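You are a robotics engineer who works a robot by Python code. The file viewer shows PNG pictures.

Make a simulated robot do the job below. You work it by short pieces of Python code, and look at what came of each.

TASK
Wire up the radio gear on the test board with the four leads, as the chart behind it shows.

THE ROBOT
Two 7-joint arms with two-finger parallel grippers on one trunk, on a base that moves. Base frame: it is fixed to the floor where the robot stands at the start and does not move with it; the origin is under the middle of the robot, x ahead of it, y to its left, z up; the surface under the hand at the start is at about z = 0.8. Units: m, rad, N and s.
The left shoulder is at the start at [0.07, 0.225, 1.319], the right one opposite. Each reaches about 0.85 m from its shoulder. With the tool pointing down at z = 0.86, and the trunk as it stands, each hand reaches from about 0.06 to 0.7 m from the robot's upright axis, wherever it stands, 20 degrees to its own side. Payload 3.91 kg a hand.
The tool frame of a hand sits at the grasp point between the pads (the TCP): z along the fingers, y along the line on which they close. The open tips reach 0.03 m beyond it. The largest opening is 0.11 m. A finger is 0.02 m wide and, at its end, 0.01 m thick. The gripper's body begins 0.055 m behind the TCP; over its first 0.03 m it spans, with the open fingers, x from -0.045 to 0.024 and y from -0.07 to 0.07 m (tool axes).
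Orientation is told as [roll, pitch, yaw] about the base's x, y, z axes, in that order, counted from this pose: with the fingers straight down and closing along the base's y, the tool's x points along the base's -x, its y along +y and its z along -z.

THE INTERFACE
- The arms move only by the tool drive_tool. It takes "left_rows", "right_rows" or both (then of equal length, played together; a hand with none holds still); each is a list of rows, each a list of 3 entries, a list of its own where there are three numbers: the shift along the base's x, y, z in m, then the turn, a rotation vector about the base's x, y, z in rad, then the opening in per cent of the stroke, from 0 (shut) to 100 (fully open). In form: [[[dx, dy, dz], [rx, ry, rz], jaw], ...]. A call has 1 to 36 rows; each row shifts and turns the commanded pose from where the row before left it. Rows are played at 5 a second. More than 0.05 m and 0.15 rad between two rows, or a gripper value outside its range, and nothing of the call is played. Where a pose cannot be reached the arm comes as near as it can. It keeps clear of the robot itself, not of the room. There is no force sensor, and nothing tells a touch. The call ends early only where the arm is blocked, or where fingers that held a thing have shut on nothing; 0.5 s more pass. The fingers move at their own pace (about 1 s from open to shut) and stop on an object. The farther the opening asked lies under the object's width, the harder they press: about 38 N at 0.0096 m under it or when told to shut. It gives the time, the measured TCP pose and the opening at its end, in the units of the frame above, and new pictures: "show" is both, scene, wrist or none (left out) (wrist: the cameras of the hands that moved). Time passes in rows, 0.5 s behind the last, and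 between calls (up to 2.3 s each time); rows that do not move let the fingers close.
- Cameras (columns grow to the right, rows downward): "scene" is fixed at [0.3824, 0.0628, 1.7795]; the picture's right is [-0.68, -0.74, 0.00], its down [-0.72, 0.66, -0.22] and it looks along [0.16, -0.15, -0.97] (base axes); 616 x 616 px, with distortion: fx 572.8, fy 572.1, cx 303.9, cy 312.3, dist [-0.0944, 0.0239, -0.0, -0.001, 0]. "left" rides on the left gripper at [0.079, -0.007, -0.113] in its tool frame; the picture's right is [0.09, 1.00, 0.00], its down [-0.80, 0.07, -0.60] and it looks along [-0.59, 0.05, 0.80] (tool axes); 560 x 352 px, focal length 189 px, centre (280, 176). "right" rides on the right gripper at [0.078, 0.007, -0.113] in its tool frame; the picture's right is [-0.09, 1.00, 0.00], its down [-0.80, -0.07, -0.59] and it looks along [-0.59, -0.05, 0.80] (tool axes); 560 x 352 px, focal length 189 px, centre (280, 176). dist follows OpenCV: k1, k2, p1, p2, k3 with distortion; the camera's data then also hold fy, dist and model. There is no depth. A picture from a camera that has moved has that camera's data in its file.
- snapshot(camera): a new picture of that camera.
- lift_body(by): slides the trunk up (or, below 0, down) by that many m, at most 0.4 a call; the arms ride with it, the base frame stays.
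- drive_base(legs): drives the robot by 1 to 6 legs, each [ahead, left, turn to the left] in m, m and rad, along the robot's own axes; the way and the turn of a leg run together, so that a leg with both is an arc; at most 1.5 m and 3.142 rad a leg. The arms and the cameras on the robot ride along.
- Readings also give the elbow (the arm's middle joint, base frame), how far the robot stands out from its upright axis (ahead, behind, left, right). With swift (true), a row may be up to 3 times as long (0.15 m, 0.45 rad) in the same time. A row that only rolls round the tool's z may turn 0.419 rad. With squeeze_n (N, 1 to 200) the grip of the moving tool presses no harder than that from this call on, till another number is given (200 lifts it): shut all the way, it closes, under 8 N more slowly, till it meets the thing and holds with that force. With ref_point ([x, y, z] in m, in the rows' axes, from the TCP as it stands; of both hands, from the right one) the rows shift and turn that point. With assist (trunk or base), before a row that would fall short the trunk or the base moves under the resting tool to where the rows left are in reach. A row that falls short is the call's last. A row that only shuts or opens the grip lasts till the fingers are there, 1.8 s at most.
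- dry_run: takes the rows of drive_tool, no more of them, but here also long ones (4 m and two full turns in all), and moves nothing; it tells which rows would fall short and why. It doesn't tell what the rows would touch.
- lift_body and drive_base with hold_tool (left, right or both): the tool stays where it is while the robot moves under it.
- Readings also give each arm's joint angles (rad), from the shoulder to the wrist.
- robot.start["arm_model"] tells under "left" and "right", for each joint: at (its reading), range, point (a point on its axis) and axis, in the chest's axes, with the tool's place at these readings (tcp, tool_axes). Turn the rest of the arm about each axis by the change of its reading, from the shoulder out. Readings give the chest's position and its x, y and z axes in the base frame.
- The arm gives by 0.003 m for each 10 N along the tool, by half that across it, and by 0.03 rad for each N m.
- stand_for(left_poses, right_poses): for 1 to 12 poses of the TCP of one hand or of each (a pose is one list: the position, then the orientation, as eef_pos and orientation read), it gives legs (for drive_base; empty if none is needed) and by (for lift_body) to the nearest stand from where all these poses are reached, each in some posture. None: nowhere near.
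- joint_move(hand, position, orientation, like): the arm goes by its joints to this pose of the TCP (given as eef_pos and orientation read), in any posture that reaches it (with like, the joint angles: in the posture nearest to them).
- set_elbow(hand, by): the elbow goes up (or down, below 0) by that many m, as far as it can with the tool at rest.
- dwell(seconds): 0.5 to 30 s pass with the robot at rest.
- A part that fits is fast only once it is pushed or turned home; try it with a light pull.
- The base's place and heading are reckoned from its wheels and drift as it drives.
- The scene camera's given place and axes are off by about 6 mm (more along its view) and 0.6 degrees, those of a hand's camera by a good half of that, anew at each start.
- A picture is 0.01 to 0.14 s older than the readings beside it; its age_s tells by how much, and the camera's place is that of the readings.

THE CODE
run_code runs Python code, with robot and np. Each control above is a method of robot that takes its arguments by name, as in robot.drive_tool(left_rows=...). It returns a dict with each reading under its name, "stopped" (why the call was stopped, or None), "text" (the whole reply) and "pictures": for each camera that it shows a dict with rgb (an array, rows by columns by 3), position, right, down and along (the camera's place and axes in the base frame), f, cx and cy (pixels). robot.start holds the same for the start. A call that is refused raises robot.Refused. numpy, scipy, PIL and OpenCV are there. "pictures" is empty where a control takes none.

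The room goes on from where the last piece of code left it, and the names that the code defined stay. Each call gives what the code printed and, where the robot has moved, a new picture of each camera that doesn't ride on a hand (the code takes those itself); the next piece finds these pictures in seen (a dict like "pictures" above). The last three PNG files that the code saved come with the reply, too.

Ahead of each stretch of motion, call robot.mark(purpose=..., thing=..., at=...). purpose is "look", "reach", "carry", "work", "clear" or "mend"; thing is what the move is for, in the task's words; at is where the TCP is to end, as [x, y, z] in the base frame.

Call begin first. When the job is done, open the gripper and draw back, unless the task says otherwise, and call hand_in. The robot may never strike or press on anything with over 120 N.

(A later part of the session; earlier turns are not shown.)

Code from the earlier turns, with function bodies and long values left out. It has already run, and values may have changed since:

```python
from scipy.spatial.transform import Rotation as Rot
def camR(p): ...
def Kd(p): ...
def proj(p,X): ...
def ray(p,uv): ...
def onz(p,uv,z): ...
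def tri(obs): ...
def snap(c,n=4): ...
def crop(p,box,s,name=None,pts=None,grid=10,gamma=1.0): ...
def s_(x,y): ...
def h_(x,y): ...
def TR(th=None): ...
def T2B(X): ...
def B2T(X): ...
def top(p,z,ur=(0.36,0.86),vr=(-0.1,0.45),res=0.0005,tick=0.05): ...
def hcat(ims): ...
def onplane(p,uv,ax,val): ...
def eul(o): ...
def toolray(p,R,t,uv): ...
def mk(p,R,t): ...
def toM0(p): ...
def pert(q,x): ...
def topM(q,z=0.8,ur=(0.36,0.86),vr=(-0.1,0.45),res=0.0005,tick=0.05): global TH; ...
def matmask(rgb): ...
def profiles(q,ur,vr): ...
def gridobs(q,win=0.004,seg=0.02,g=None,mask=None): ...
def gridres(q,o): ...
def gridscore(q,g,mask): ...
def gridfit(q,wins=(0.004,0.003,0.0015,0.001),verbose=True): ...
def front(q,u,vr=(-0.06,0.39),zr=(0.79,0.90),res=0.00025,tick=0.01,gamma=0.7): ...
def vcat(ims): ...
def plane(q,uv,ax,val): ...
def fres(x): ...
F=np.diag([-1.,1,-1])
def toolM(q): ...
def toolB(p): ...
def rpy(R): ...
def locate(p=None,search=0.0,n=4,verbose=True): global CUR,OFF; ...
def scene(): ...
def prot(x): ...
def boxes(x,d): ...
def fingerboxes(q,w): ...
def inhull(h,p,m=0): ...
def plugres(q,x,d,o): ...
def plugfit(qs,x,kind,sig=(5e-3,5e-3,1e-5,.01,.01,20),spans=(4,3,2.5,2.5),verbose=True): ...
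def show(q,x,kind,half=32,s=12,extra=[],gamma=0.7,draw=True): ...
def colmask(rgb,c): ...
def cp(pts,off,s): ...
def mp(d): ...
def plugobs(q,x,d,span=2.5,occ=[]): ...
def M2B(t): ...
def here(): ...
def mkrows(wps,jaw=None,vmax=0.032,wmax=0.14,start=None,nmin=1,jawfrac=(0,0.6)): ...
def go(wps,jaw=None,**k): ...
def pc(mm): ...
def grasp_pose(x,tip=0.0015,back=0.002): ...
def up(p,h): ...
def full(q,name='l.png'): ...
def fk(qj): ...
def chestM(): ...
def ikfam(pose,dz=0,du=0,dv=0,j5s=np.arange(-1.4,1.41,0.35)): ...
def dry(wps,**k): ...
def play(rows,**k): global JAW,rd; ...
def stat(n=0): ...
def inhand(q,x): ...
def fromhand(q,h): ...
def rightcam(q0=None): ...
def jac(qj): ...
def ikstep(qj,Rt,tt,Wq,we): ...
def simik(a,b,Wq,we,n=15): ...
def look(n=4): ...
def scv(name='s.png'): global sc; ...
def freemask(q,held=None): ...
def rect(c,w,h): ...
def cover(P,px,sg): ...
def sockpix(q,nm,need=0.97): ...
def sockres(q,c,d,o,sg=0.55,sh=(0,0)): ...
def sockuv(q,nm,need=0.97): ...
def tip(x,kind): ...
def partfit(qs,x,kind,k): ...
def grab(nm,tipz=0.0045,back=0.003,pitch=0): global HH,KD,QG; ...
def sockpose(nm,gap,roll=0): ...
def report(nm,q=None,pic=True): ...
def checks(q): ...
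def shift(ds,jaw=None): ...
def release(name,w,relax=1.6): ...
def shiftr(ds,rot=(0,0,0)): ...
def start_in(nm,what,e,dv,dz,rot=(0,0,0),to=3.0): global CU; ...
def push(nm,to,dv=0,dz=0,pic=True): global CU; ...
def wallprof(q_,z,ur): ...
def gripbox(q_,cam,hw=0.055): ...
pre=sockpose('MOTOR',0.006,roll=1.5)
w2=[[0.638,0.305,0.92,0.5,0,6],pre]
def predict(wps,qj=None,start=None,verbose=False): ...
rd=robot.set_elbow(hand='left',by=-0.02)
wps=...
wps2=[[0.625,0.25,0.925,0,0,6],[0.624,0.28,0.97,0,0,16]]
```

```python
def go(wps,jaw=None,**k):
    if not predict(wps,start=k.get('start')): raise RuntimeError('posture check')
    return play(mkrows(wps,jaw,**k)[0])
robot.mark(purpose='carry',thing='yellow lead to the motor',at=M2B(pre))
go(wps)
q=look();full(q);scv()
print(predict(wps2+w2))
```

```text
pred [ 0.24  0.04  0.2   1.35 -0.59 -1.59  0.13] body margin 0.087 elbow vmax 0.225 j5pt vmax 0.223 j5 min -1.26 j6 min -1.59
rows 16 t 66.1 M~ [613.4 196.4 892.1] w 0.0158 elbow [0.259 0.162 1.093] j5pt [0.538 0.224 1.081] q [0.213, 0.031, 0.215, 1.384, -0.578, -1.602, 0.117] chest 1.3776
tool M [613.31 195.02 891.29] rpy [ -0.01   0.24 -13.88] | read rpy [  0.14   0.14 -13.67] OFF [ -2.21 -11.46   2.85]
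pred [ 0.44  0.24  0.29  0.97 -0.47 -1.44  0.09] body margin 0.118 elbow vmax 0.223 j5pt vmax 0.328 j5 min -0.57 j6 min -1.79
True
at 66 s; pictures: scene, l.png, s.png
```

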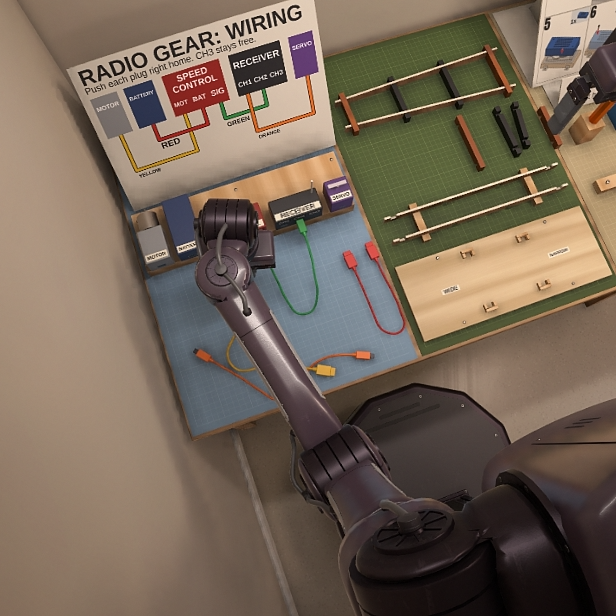

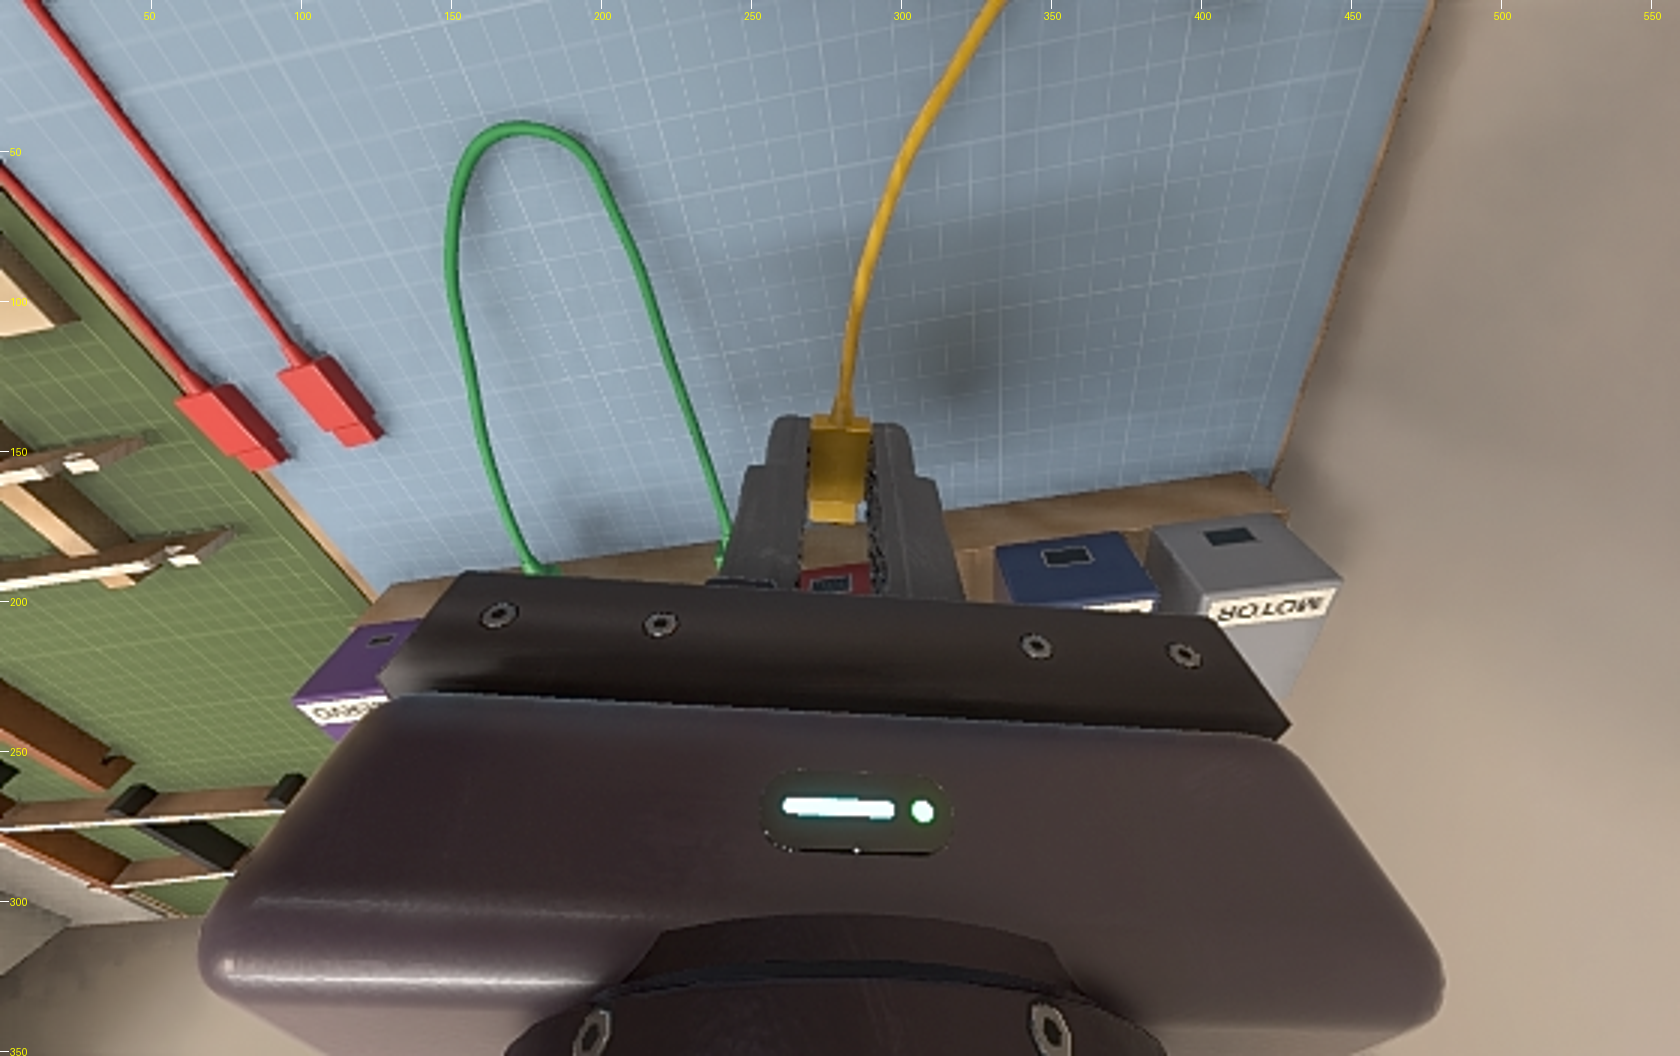

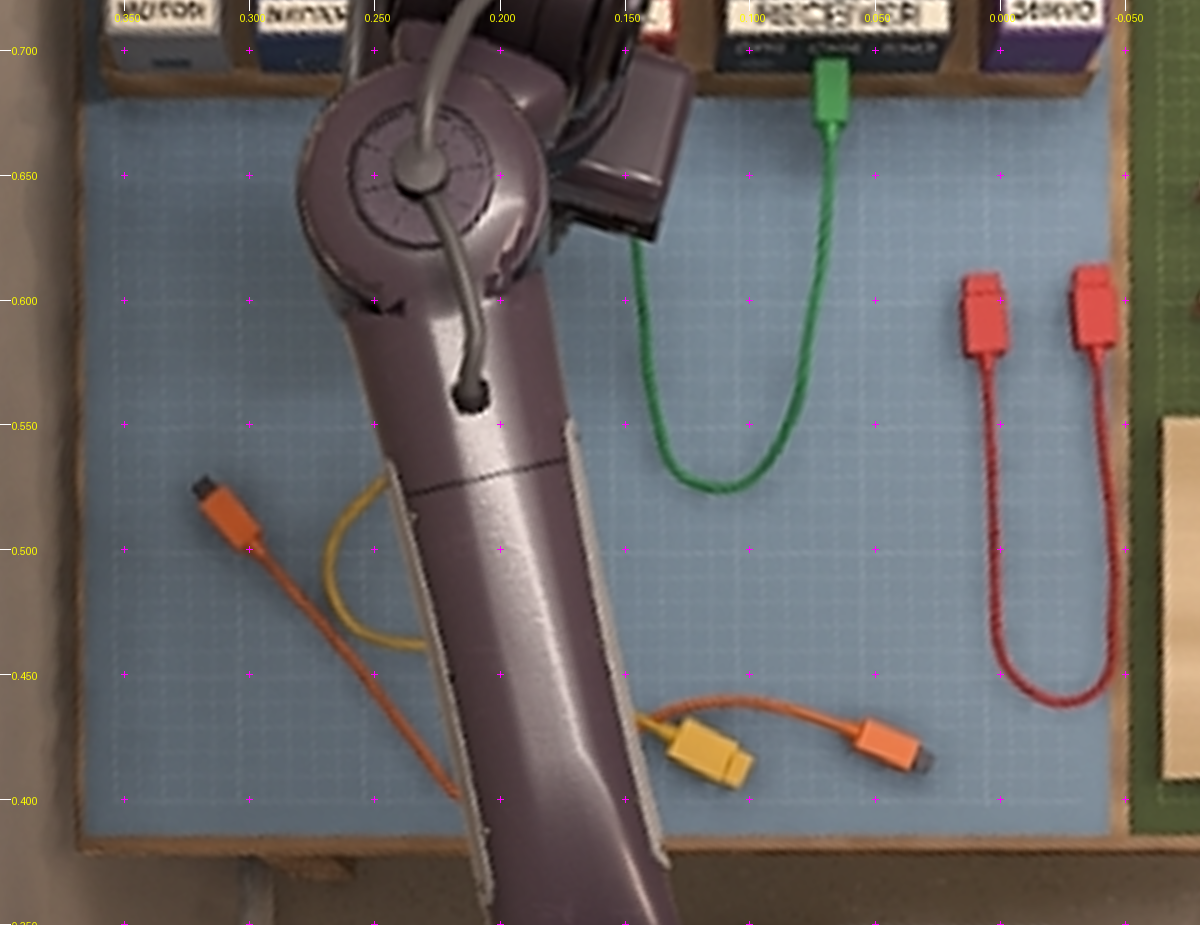

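```python
wps2=[[0.612,0.225,0.955,0,0,4],[0.622,0.272,0.99,0,0,18]]
print(predict(wps2,verbose=True),predict(wps2+w2))
go(wps2,vmax=0.022)
q=look();full(q);scv()
```

```text
[[  0.613   0.195   0.891 -13.877   0.232   0.036   0.209   1.357  -0.573
   -1.6     0.116   0.265   0.161   0.221]
 [  0.613   0.197   0.9   -11.816   0.231   0.024   0.225   1.384  -0.565
   -1.626   0.13    0.265   0.157   0.222]
 [  0.612   0.204   0.919  -6.733   0.233   0.002   0.261   1.442  -0.541
   -1.686   0.163   0.265   0.151   0.225]
 [  0.612   0.216   0.943  -0.012   0.244  -0.016   0.302   1.5    -0.504
   -1.752   0.204   0.268   0.147   0.231]
 [  0.613   0.232   0.963   6.718   0.264  -0.018   0.338   1.536  -0.464
   -1.804   0.244   0.273   0.147   0.241]
 [  0.617   0.253   0.979  13.087   0.3    -0.002   0.372   1.538  -0.424
   -1.84    0.279   0.283   0.152   0.256]
 [  0.621   0.267   0.987  16.683   0.325   0.015   0.39    1.525  -0.401
   -1.854   0.299   0.29    0.158   0.267]
 [  0.622   0.272   0.99   18.      0.335   0.022   0.397   1.519  -0.393
   -1.858   0.306   0.293   0.16    0.271]]
pred [ 0.33  0.02  0.4   1.52 -0.39 -1.86  0.31] body margin 0.064 elbow vmax 0.161 j5pt vmax 0.271 j5 min -0.57 j6 min -1.86
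pred [ 0.44  0.24  0.29  0.97 -0.47 -1.44  0.1 ] body margin 0.064 elbow vmax 0.223 j5pt vmax 0.328 j5 min -0.57 j6 min -1.85
True True
pred [ 0.33  0.02  0.4   1.52 -0.39 -1.86  0.31] body margin 0.064 elbow vmax 0.161 j5pt vmax 0.271 j5 min -0.57 j6 min -1.86
STOPPED time_s: 69.0
left_eef_pos: [0.6551, -0.0365, 0.9405]
left_orientation: [0.004, -0.001, -0.396]
left_width: 0.0158
left_joint angles: [0.25, 0.14, -0.098, 1.482, 0.834, -1.782, -0.749]
left_elbow: [0.3291, 0.0696, 1.0945]
left hand out of reach, approached as far as the arm can: row 5 (row 5: the arm would meet the robot's body; short by 0.02 m and 0.087 rad)
right_eef_pos: [0.4198, -0.4989, 1.1714]
right_orientation: [0.002, 0.002, -0.407]
right_width: 0.1101
right_joint angles: [-0.712, 2.552, 0.604, 1.925, -0.962, 0.506, 2.719]
right_elbow: [0.1516, -0.5602, 1.5606]
left joints allow a turn about the tool's z of: [3.84, 0.0]
trunk travel left (down, up): [-0.873, 0.067]
robot x, y, heading: [0.0724, -0.1068, -0.402]
stands out: [0.557, 0.265, 0.351, 0.461]
chest position: [0.078, -0.1097, 1.3774]
chest axes: [[0.9184, -0.3956, -0.0039], [0.3956, 0.9184, 0.0003], [0.0035, -0.0018, 1.0]]
Traceback (most recent call last):
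  File "code56", line 4, in <module>
    go(wps2,vmax=0.022)
    ~~^^^^^^^^^^^^^^^^^
  File "code55", line 4, in go
    return play(mkrows(wps,jaw,**k)[0])
  File "code20", line 6, in play
    if rd['stopped'] or 'out of reach' in rd['text']: print('STOPPED',rd['text']);raise RuntimeError('short')
                                                                                  ^^^^^^^^^^^^^^^^^^^^^^^^^^^
RuntimeError: short
at 69 s; pictures: scene
```

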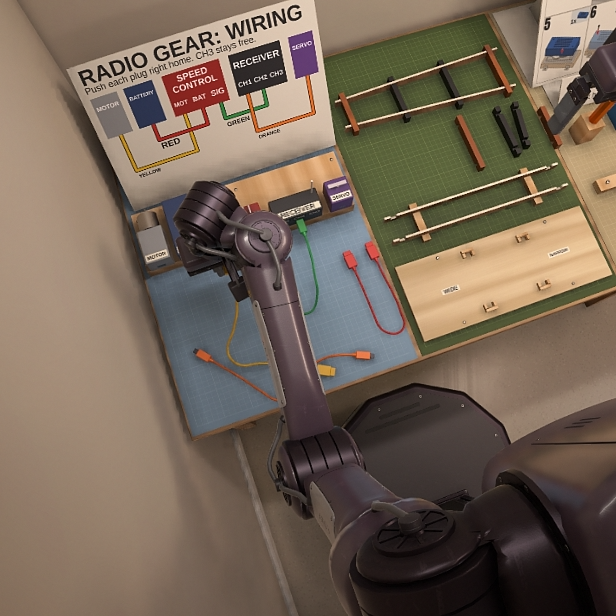

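```python
stat();q=look();full(q);scv()
def predict(wps,qj=None,start=None,verbose=False):
    Q=mkrows(wps,start=start)[1];Rc,tc=chestM();qj=np.array(rd['left_joint angles'] if qj is None else qj)
    A=[]
    for p in Q:
        Rt=Rot.from_euler('xyz',p[3:],degrees=True).as_matrix()@F
        qj=ikstep(qj,Rc.T@Rt,(p[:3]-tc)@Rc,np.ones(7),0);P=fk(qj)[2]@Rc.T+tc;A.append(np.r_[qj,P[3,:2],P[4,1]])
    A=np.array(A);m=(A[:,1]+0.082+0.5*np.maximum(0,A[:,0]-0.3)).min()
    if verbose:
        with np.printoptions(linewidth=200): print(np.c_[Q[:,[0,1,2,4,5]],A].round(2))
    print('pred',qj.round(2),'body margin %.3f'%m,'elbow vmax %.3f'%A[:,8].max(),'j5pt vmax %.3f'%A[:,9].max(),'|j5| max %.2f'%abs(A[:,4]).max(),'j6 min %.2f'%A[:,5].min())
    return m>0.0 and A[:,8].max()<0.28 and A[:,9].max()<0.338 and abs(A[:,4]).max()<1.32 and A[:,5].min()>=min(-1.63,A[0,5])
wps2=[[0.618,0.243,0.965,0,-15,7],[0.624,0.272,0.985,0,-22,17]]
w2=[[0.636,0.300,0.92,0.5,-8,7],pre]
print(predict(wps2+w2,verbose=True));dry(wps2+w2,vmax=0.03,wmax=0.12)
```

```text
rows 0 t 69.0 M~ [613.1 216.3 943.4] w 0.0158 elbow [0.27  0.185 1.097] j5pt [0.554 0.165 1.12 ] q [0.25, 0.14, -0.098, 1.482, 0.834, -1.782, -0.749] chest 1.3774
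tool M [612.58 216.44 944.51] rpy [ 0.11 -0.12  0.85] | read rpy [ 0.21 -0.19  1.06] OFF [ -1.81 -11.09   3.22]
[[  0.61   0.22   0.94  -0.12   0.85   0.27   0.13  -0.1    1.46   0.83  -1.78  -0.75   0.27   0.18   0.17]
 [  0.61   0.22   0.95  -2.51   1.29   0.25   0.12  -0.07   1.49   0.84  -1.74  -0.77   0.27   0.18   0.17]
 [  0.61   0.23   0.95  -8.14   3.06   0.2    0.07  -0.     1.57   0.86  -1.66  -0.81   0.26   0.17   0.17]
 [  0.62   0.24   0.96 -14.73   6.89   0.17   0.01   0.09   1.64   0.87  -1.55  -0.85   0.25   0.15   0.18]
 [  0.62   0.26   0.98 -19.53  12.8    0.16  -0.03   0.13   1.69   0.9   -1.47  -0.83   0.25   0.14   0.18]
 [  0.63   0.28   0.98 -20.39  15.91   0.2   -0.04   0.19   1.66   0.89  -1.44  -0.83   0.25   0.14   0.19]
 [  0.63   0.29   0.95 -14.19  11.59   0.26  -0.01   0.24   1.51   0.82  -1.48  -0.86   0.27   0.15   0.21]
 [  0.64   0.3    0.92  -8.27   7.2    0.33   0.02   0.26   1.33   0.75  -1.49  -0.89   0.29   0.16   0.23]
 [  0.64   0.31   0.89  -3.41   3.04   0.42   0.06   0.29   1.14   0.67  -1.46  -0.91   0.32   0.17   0.25]
 [  0.65   0.32   0.88  -0.79   0.53   0.48   0.08   0.29   1.     0.62  -1.43  -0.91   0.33   0.18   0.26]
 [  0.65   0.33   0.87   0.14  -0.4    0.5    0.09   0.3    0.94   0.6   -1.42  -0.91   0.34   0.18   0.26]]
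pred [ 0.5   0.09  0.3   0.94  0.6  -1.42 -0.91] body margin 0.044 elbow vmax 0.184 j5pt vmax 0.262 |j5| max 0.90 j6 min -1.78
True
11 every row is in reach
at 69 s; pictures: scene, l.png, s.png
```

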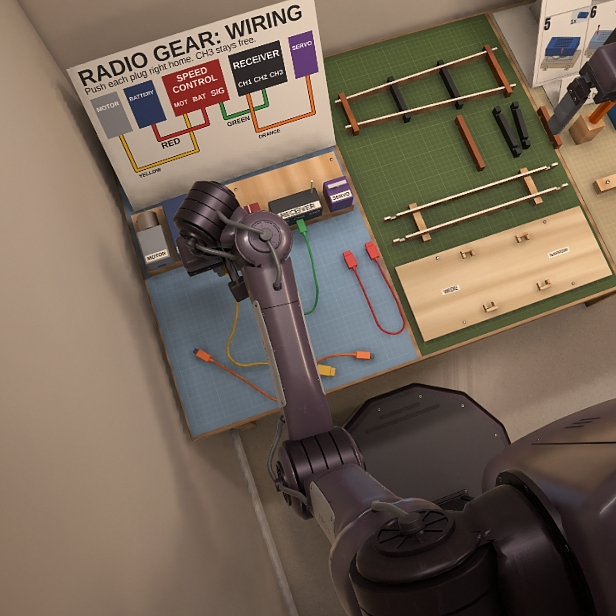

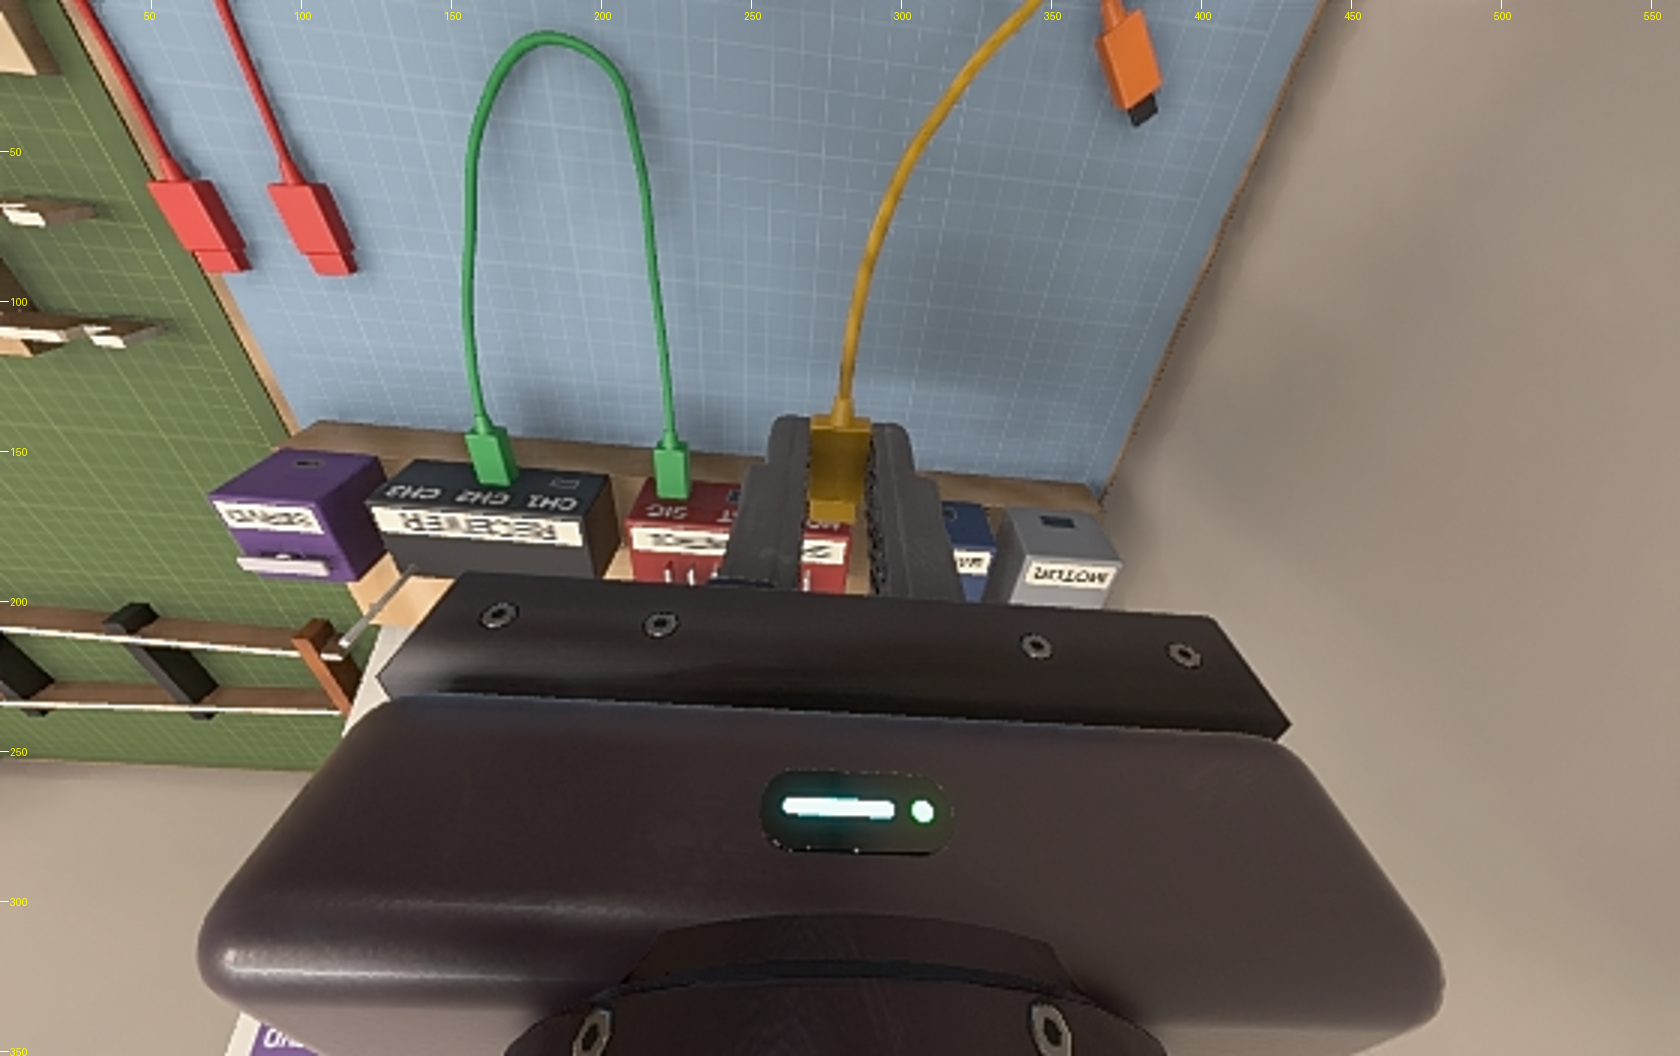

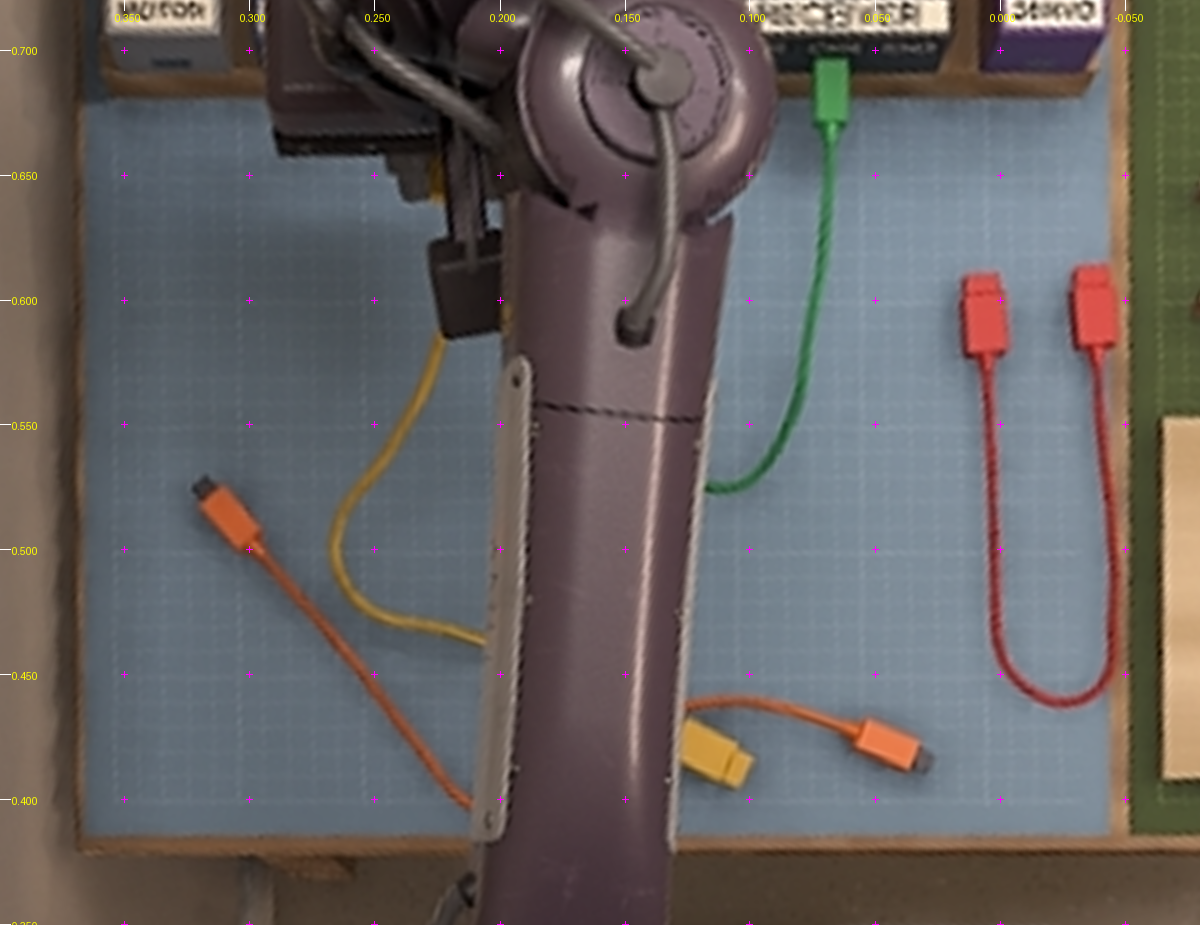

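```python
wps2=[[0.609,0.222,0.972,0,-16,4],[0.603,0.237,1.03,0,-28,12]]
print(predict(wps2,verbose=True))
r=robot.dry_run(left_rows=mkrows(wps2,vmax=0.022)[0]);print(r['text'])
if 'every row' in r['text']:
    go(wps2,vmax=0.022)
    q=locate(search=0.004);q['w']=rd['left_width'];full(q);scv()
```

```text
[[  0.61   0.22   0.94  -0.12   0.85   0.27   0.13  -0.1    1.46   0.83  -1.78  -0.75   0.27   0.18   0.17]
 [  0.61   0.22   0.95  -2.19   0.98   0.24   0.12  -0.08   1.49   0.84  -1.75  -0.76   0.27   0.18   0.16]
 [  0.61   0.22   0.95  -7.17   1.65   0.2    0.08  -0.04   1.57   0.86  -1.68  -0.8    0.26   0.17   0.16]
 [  0.61   0.22   0.97 -13.49   3.22   0.14   0.03   0.02   1.68   0.87  -1.59  -0.84   0.24   0.15   0.16]
 [  0.61   0.22   0.98 -19.54   5.58   0.09  -0.03   0.06   1.78   0.89  -1.52  -0.86   0.23   0.14   0.16]
 [  0.61   0.23   1.01 -24.63   9.01   0.06  -0.03   0.06   1.88   0.92  -1.48  -0.85   0.22   0.14   0.16]
 [  0.6    0.24   1.02 -27.12  11.18   0.05  -0.02   0.04   1.93   0.95  -1.47  -0.82   0.21   0.14   0.16]
 [  0.6    0.24   1.03 -28.    12.     0.05  -0.     0.03   1.95   0.96  -1.47  -0.81   0.21   0.15   0.16]]
pred [ 0.05 -0.    0.03  1.95  0.96 -1.47 -0.81] body margin 0.047 elbow vmax 0.184 j5pt vmax 0.165 |j5| max 0.96 j6 min -1.78
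True
every row is in reach
pred [ 0.05 -0.    0.03  1.95  0.96 -1.47 -0.81] body margin 0.047 elbow vmax 0.184 j5pt vmax 0.165 |j5| max 0.96 j6 min -1.78
rows 7 t 70.8 M~ [ 606.2  235.8 1029.5] w 0.0158 elbow [0.21  0.143 1.082] j5pt [0.478 0.153 1.182] q [0.045, -0.012, 0.03, 1.955, 1.019, -1.459, -0.874] chest 1.3774
search -0.003 -0.002
n 157 sd px 0.201 inl 0.97 dpos mm [1.8323 0.7463 0.3874] drot deg [-0.0676  0.2652 -0.1528] sig mm [1.0095 0.7123 0.5547]
tool M [ 603.79  234.86 1028.42] rpy [  0.3  -28.    11.39] | read rpy [  0.31 -28.27  11.54] OFF [ -3.19 -12.74   3.02]
at 71 s; pictures: scene, l.png, s.png
```

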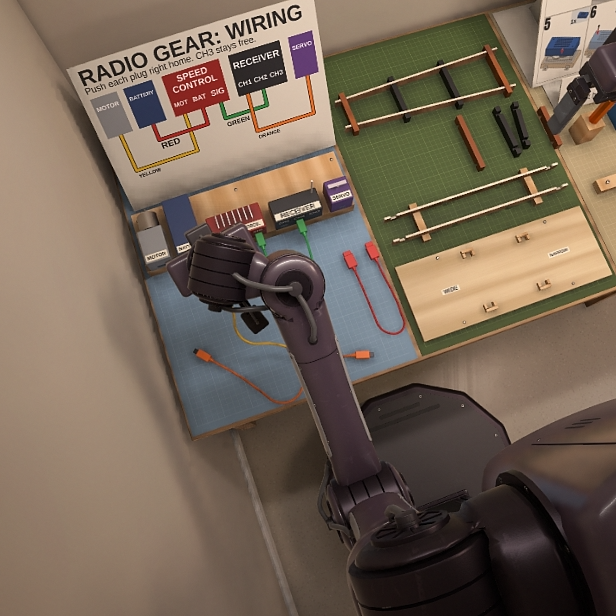

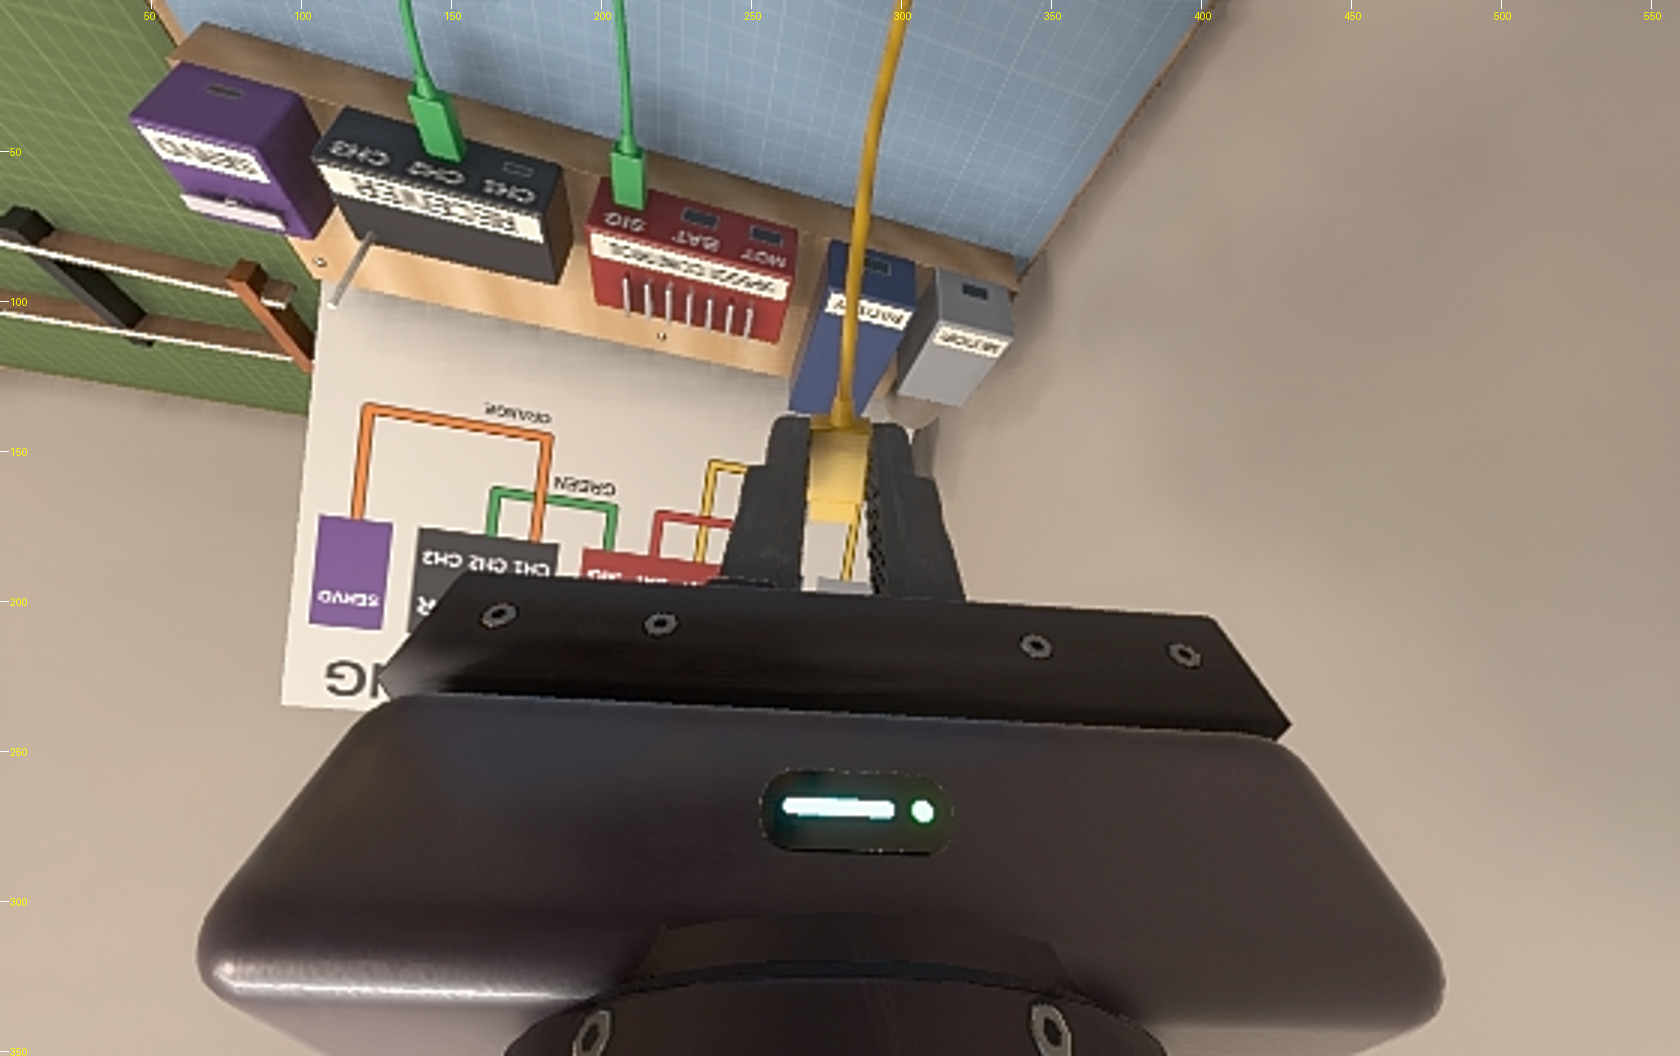

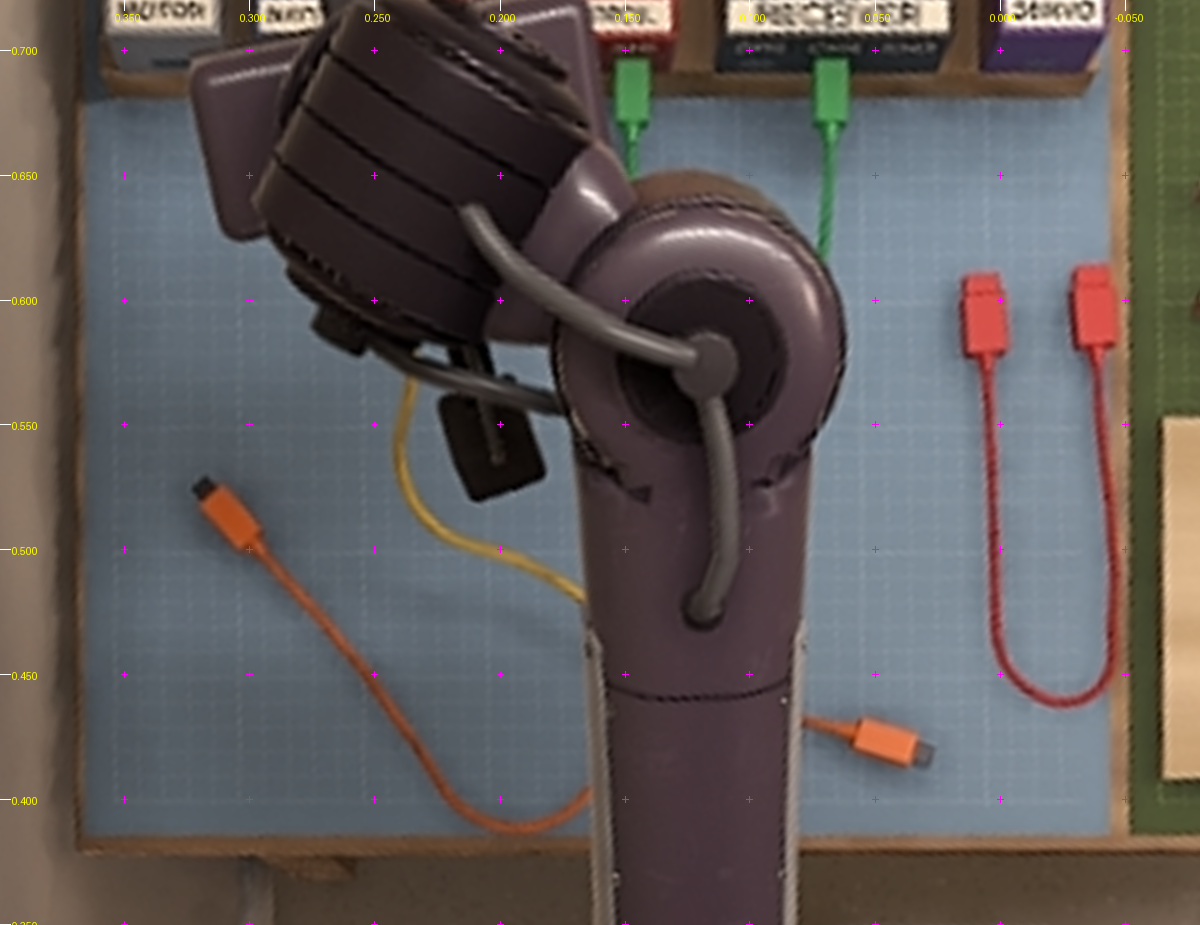

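```python
pre=sockpose('MOTOR',0.008,roll=1.5);p1=pre-[0,0.004,0,0,0,0]
w2=[[0.652,0.247,1.028,0,-26,12],[0.650,0.285,0.965,0.5,-12,8],[0.646,0.313,0.895,1.3,-1,1],p1]
print(predict(w2,verbose=True))
r=robot.dry_run(left_rows=mkrows(w2,vmax=0.02)[0]);print(r['text'])
if 'every row' in r['text']:
    go(w2,vmax=0.02)
    q=look(6);e=report('MOTOR');checks(q);full(q);scv()
```

```text
[[  0.6    0.23   1.03 -28.    11.39   0.06  -0.01   0.03   1.93   1.01  -1.46  -0.87   0.21   0.14   0.15]
 [  0.61   0.24   1.03 -27.92  11.58   0.09  -0.02   0.04   1.9    1.01  -1.45  -0.87   0.22   0.14   0.15]
 [  0.63   0.24   1.03 -27.44  11.89   0.17  -0.02   0.06   1.81   0.99  -1.45  -0.86   0.24   0.14   0.16]
 [  0.65   0.25   1.02 -24.09  11.68   0.25   0.01   0.08   1.69   0.96  -1.5   -0.86   0.27   0.15   0.17]
 [  0.65   0.27   1.   -18.64  10.24   0.29   0.03   0.12   1.58   0.92  -1.54  -0.88   0.28   0.16   0.19]
 [  0.65   0.28   0.97 -13.59   8.6    0.33   0.04   0.16   1.46   0.88  -1.55  -0.9    0.29   0.16   0.21]
 [  0.65   0.29   0.95  -8.77   6.41   0.37   0.06   0.19   1.33   0.83  -1.55  -0.92   0.3    0.17   0.22]
 [  0.65   0.3    0.92  -4.22   3.58   0.42   0.07   0.21   1.2    0.77  -1.54  -0.94   0.31   0.17   0.24]
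 [  0.65   0.31   0.9   -1.09   1.07   0.46   0.08   0.25   1.06   0.71  -1.48  -0.96   0.33   0.17   0.25]
 [  0.65   0.32   0.88  -0.11  -0.04   0.49   0.08   0.28   0.97   0.67  -1.43  -0.96   0.33   0.18   0.25]
 [  0.65   0.32   0.87   0.14  -0.4    0.51   0.08   0.3    0.94   0.65  -1.41  -0.96   0.34   0.18   0.26]]
pred [ 0.51  0.08  0.3   0.94  0.65 -1.41 -0.96] body margin 0.058 elbow vmax 0.176 j5pt vmax 0.256 |j5| max 1.01 j6 min -1.55
True
every row is in reach
pred [ 0.51  0.08  0.3   0.94  0.65 -1.41 -0.96] body margin 0.058 elbow vmax 0.176 j5pt vmax 0.256 |j5| max 1.01 j6 min -1.55
rows 14 t 74.1 M~ [647.  322.  873.2] w 0.0158 elbow [0.327 0.176 1.122] j5pt [0.597 0.258 1.074] q [0.466, 0.084, 0.298, 1.0, 0.625, -1.428, -0.929] chest 1.3774
tool M [648.35 323.54 873.99] rpy [ 1.42 -0.23 -0.03] | read rpy [ 1.48 -0.27  0.17] OFF [ -2.48 -11.72   3.58]
tip-socket mm [-8.23 -1.66  0.59] plug rpy [ 1.42 -0.37  0.37]
   BATTERY [-0.03  0.02]   MOT [-0.06  0.  ]   BAT [-0.06 -0.08]   SIG [-1.95  1.62]   CH1 [-0.22 -0.11]
at 74 s; pictures: scene, r.png, l.png, s.png
```

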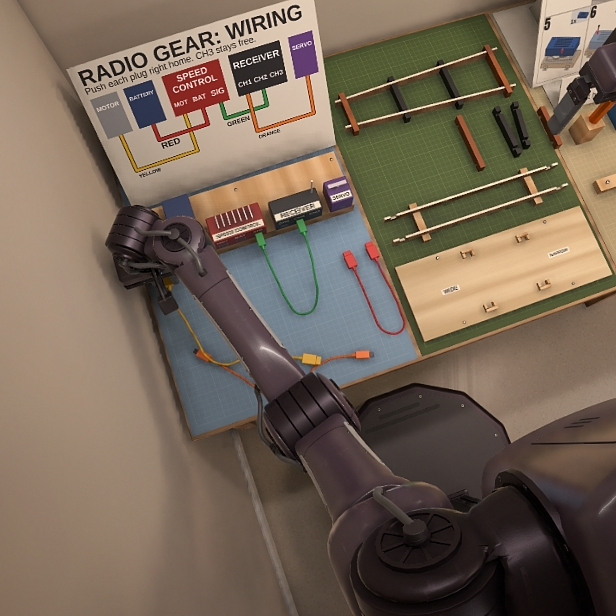

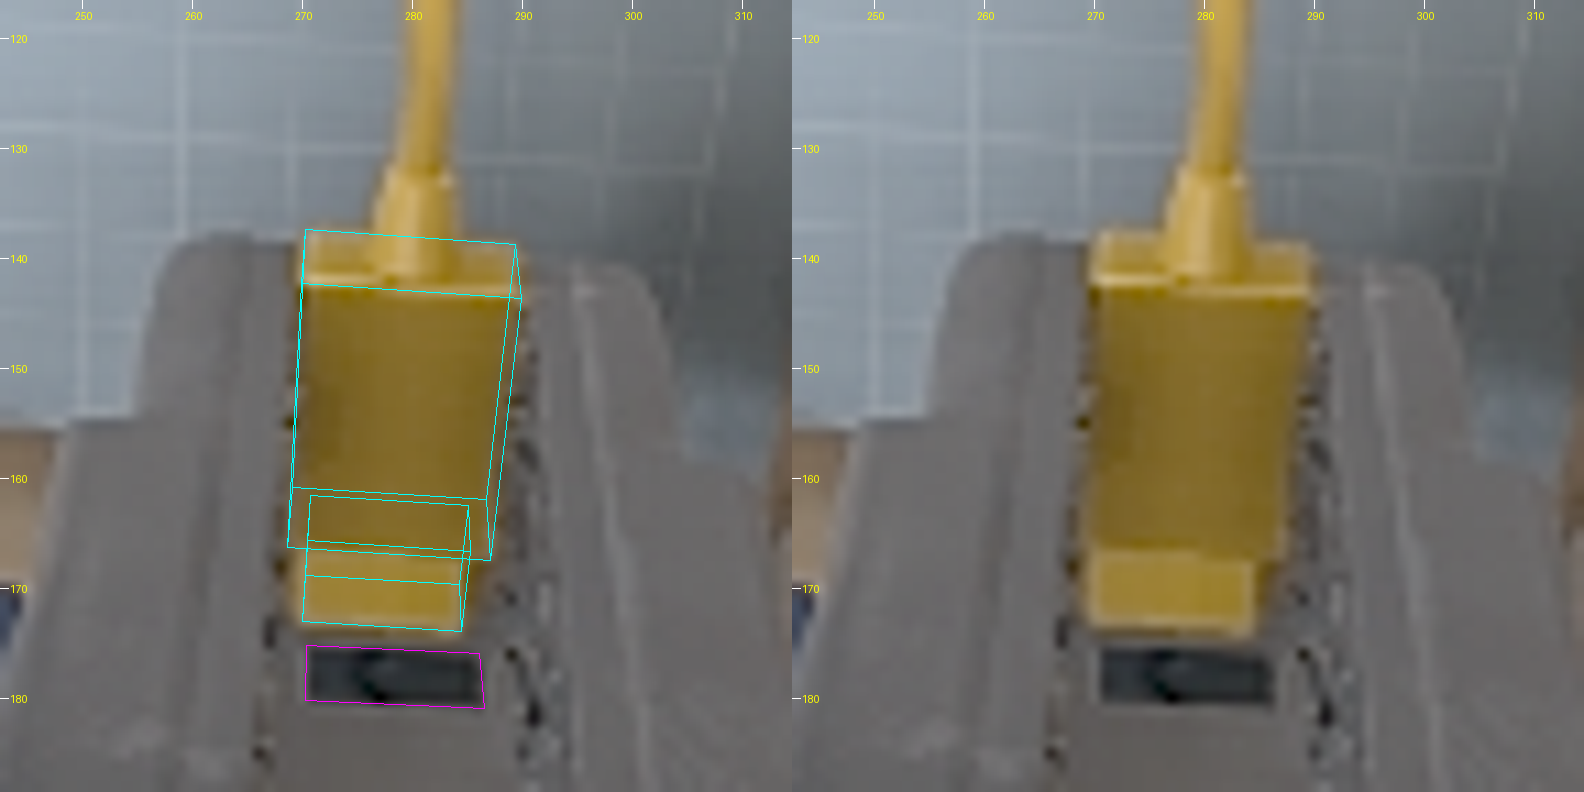

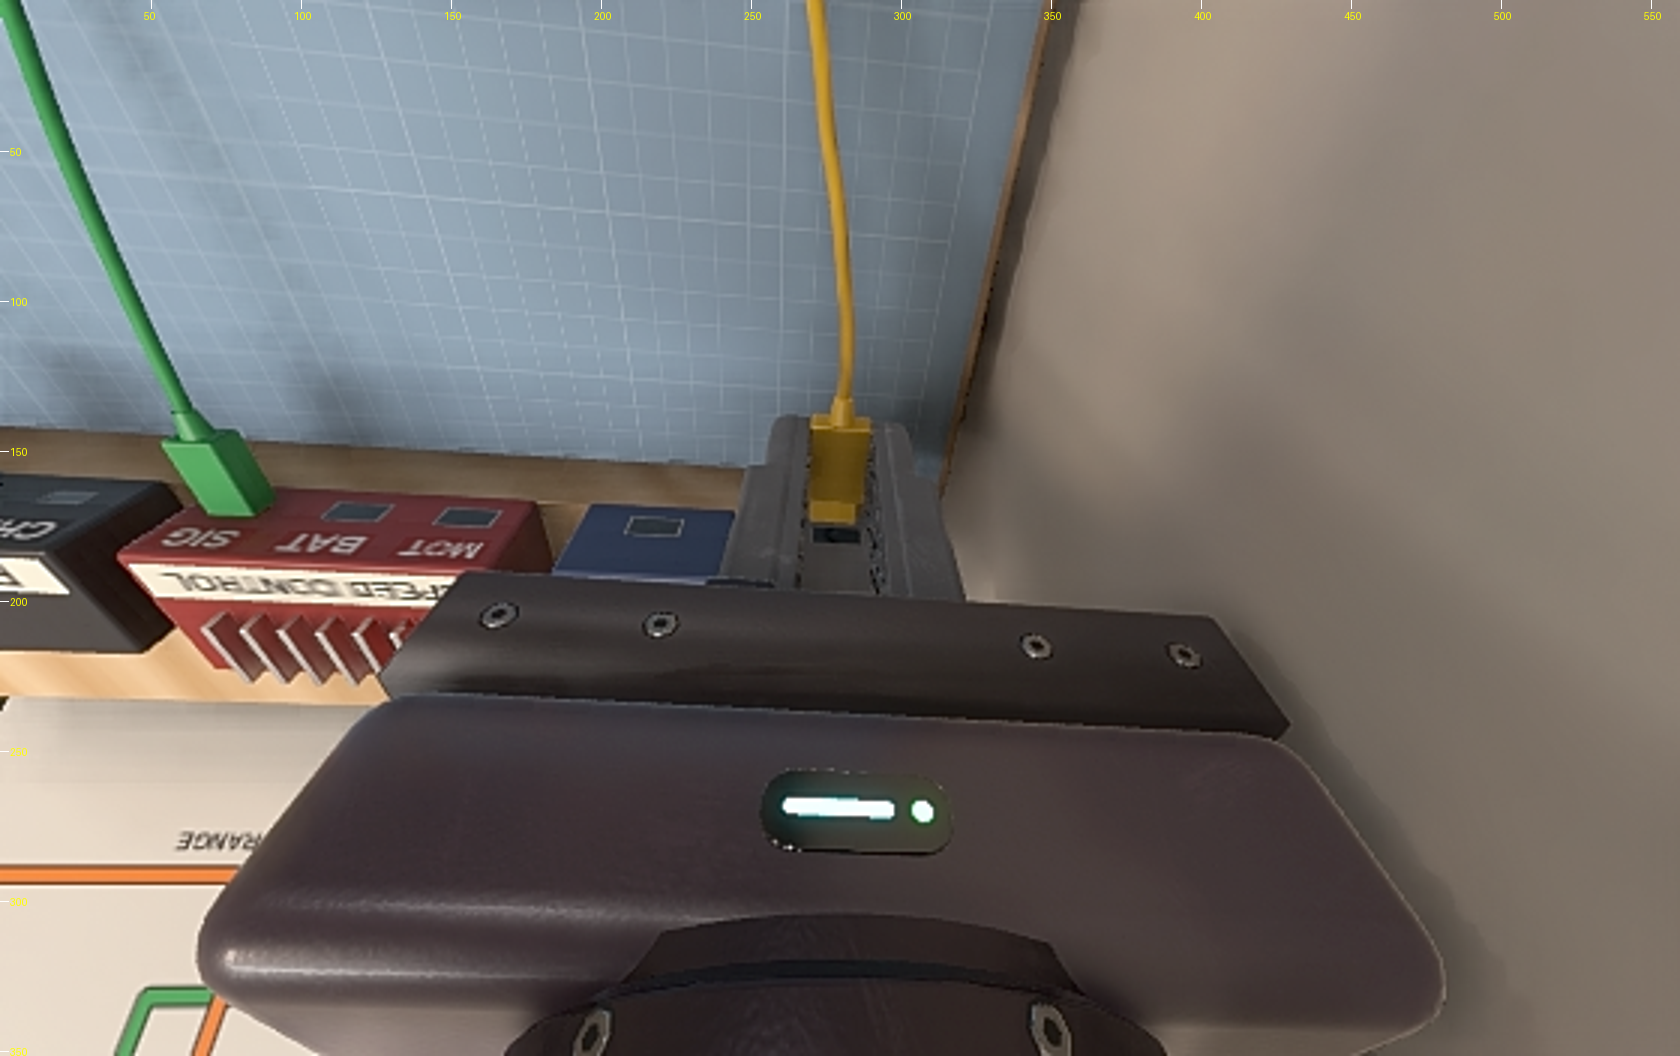

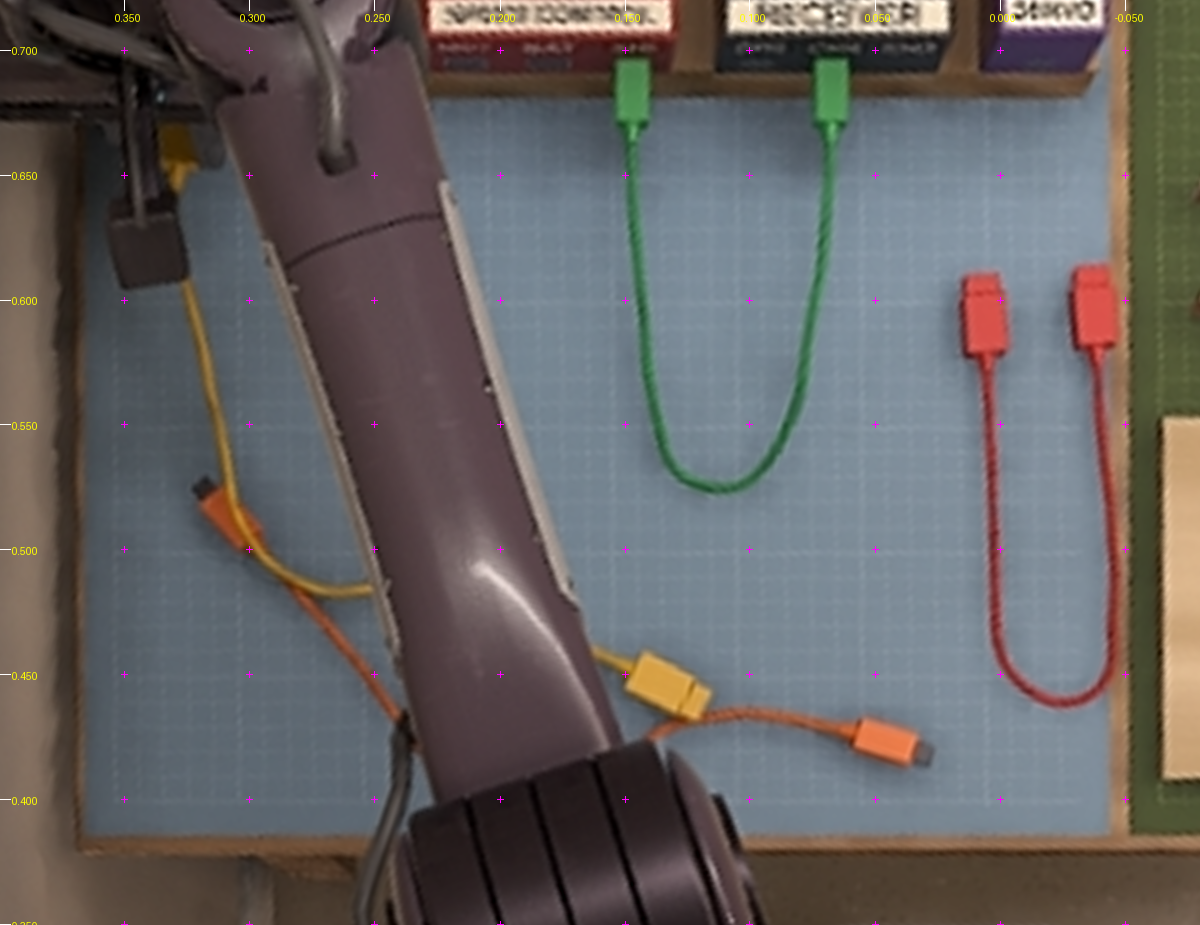

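```python
robot.mark(purpose='work',thing='yellow plug into the motor',at=M2B(sockpose('MOTOR',-0.0084)))
shiftr([[2.2,1.3,-0.3],[2.2,0.6,0],[2.2,0,0]],rot=(-0.35,0,0))
q=look(6);e=report('MOTOR')
```

```text
rows 3 t 75.4 M~ [656.2 324.6 873.9] w 0.0158 elbow [0.339 0.179 1.128] j5pt [0.607 0.261 1.075] q [0.499, 0.089, 0.304, 0.953, 0.611, -1.412, -0.918] chest 1.3773
tool M [656.14 325.36 873.18] rpy [ 1.39 -0.18 -0.01] | read rpy [ 1.46 -0.19  0.19] OFF [ -3.46 -12.9    3.99]
tip-socket mm [-0.47  0.15 -0.25] plug rpy [ 1.38 -0.32  0.39]
at 75 s; pictures: scene, r.png
```

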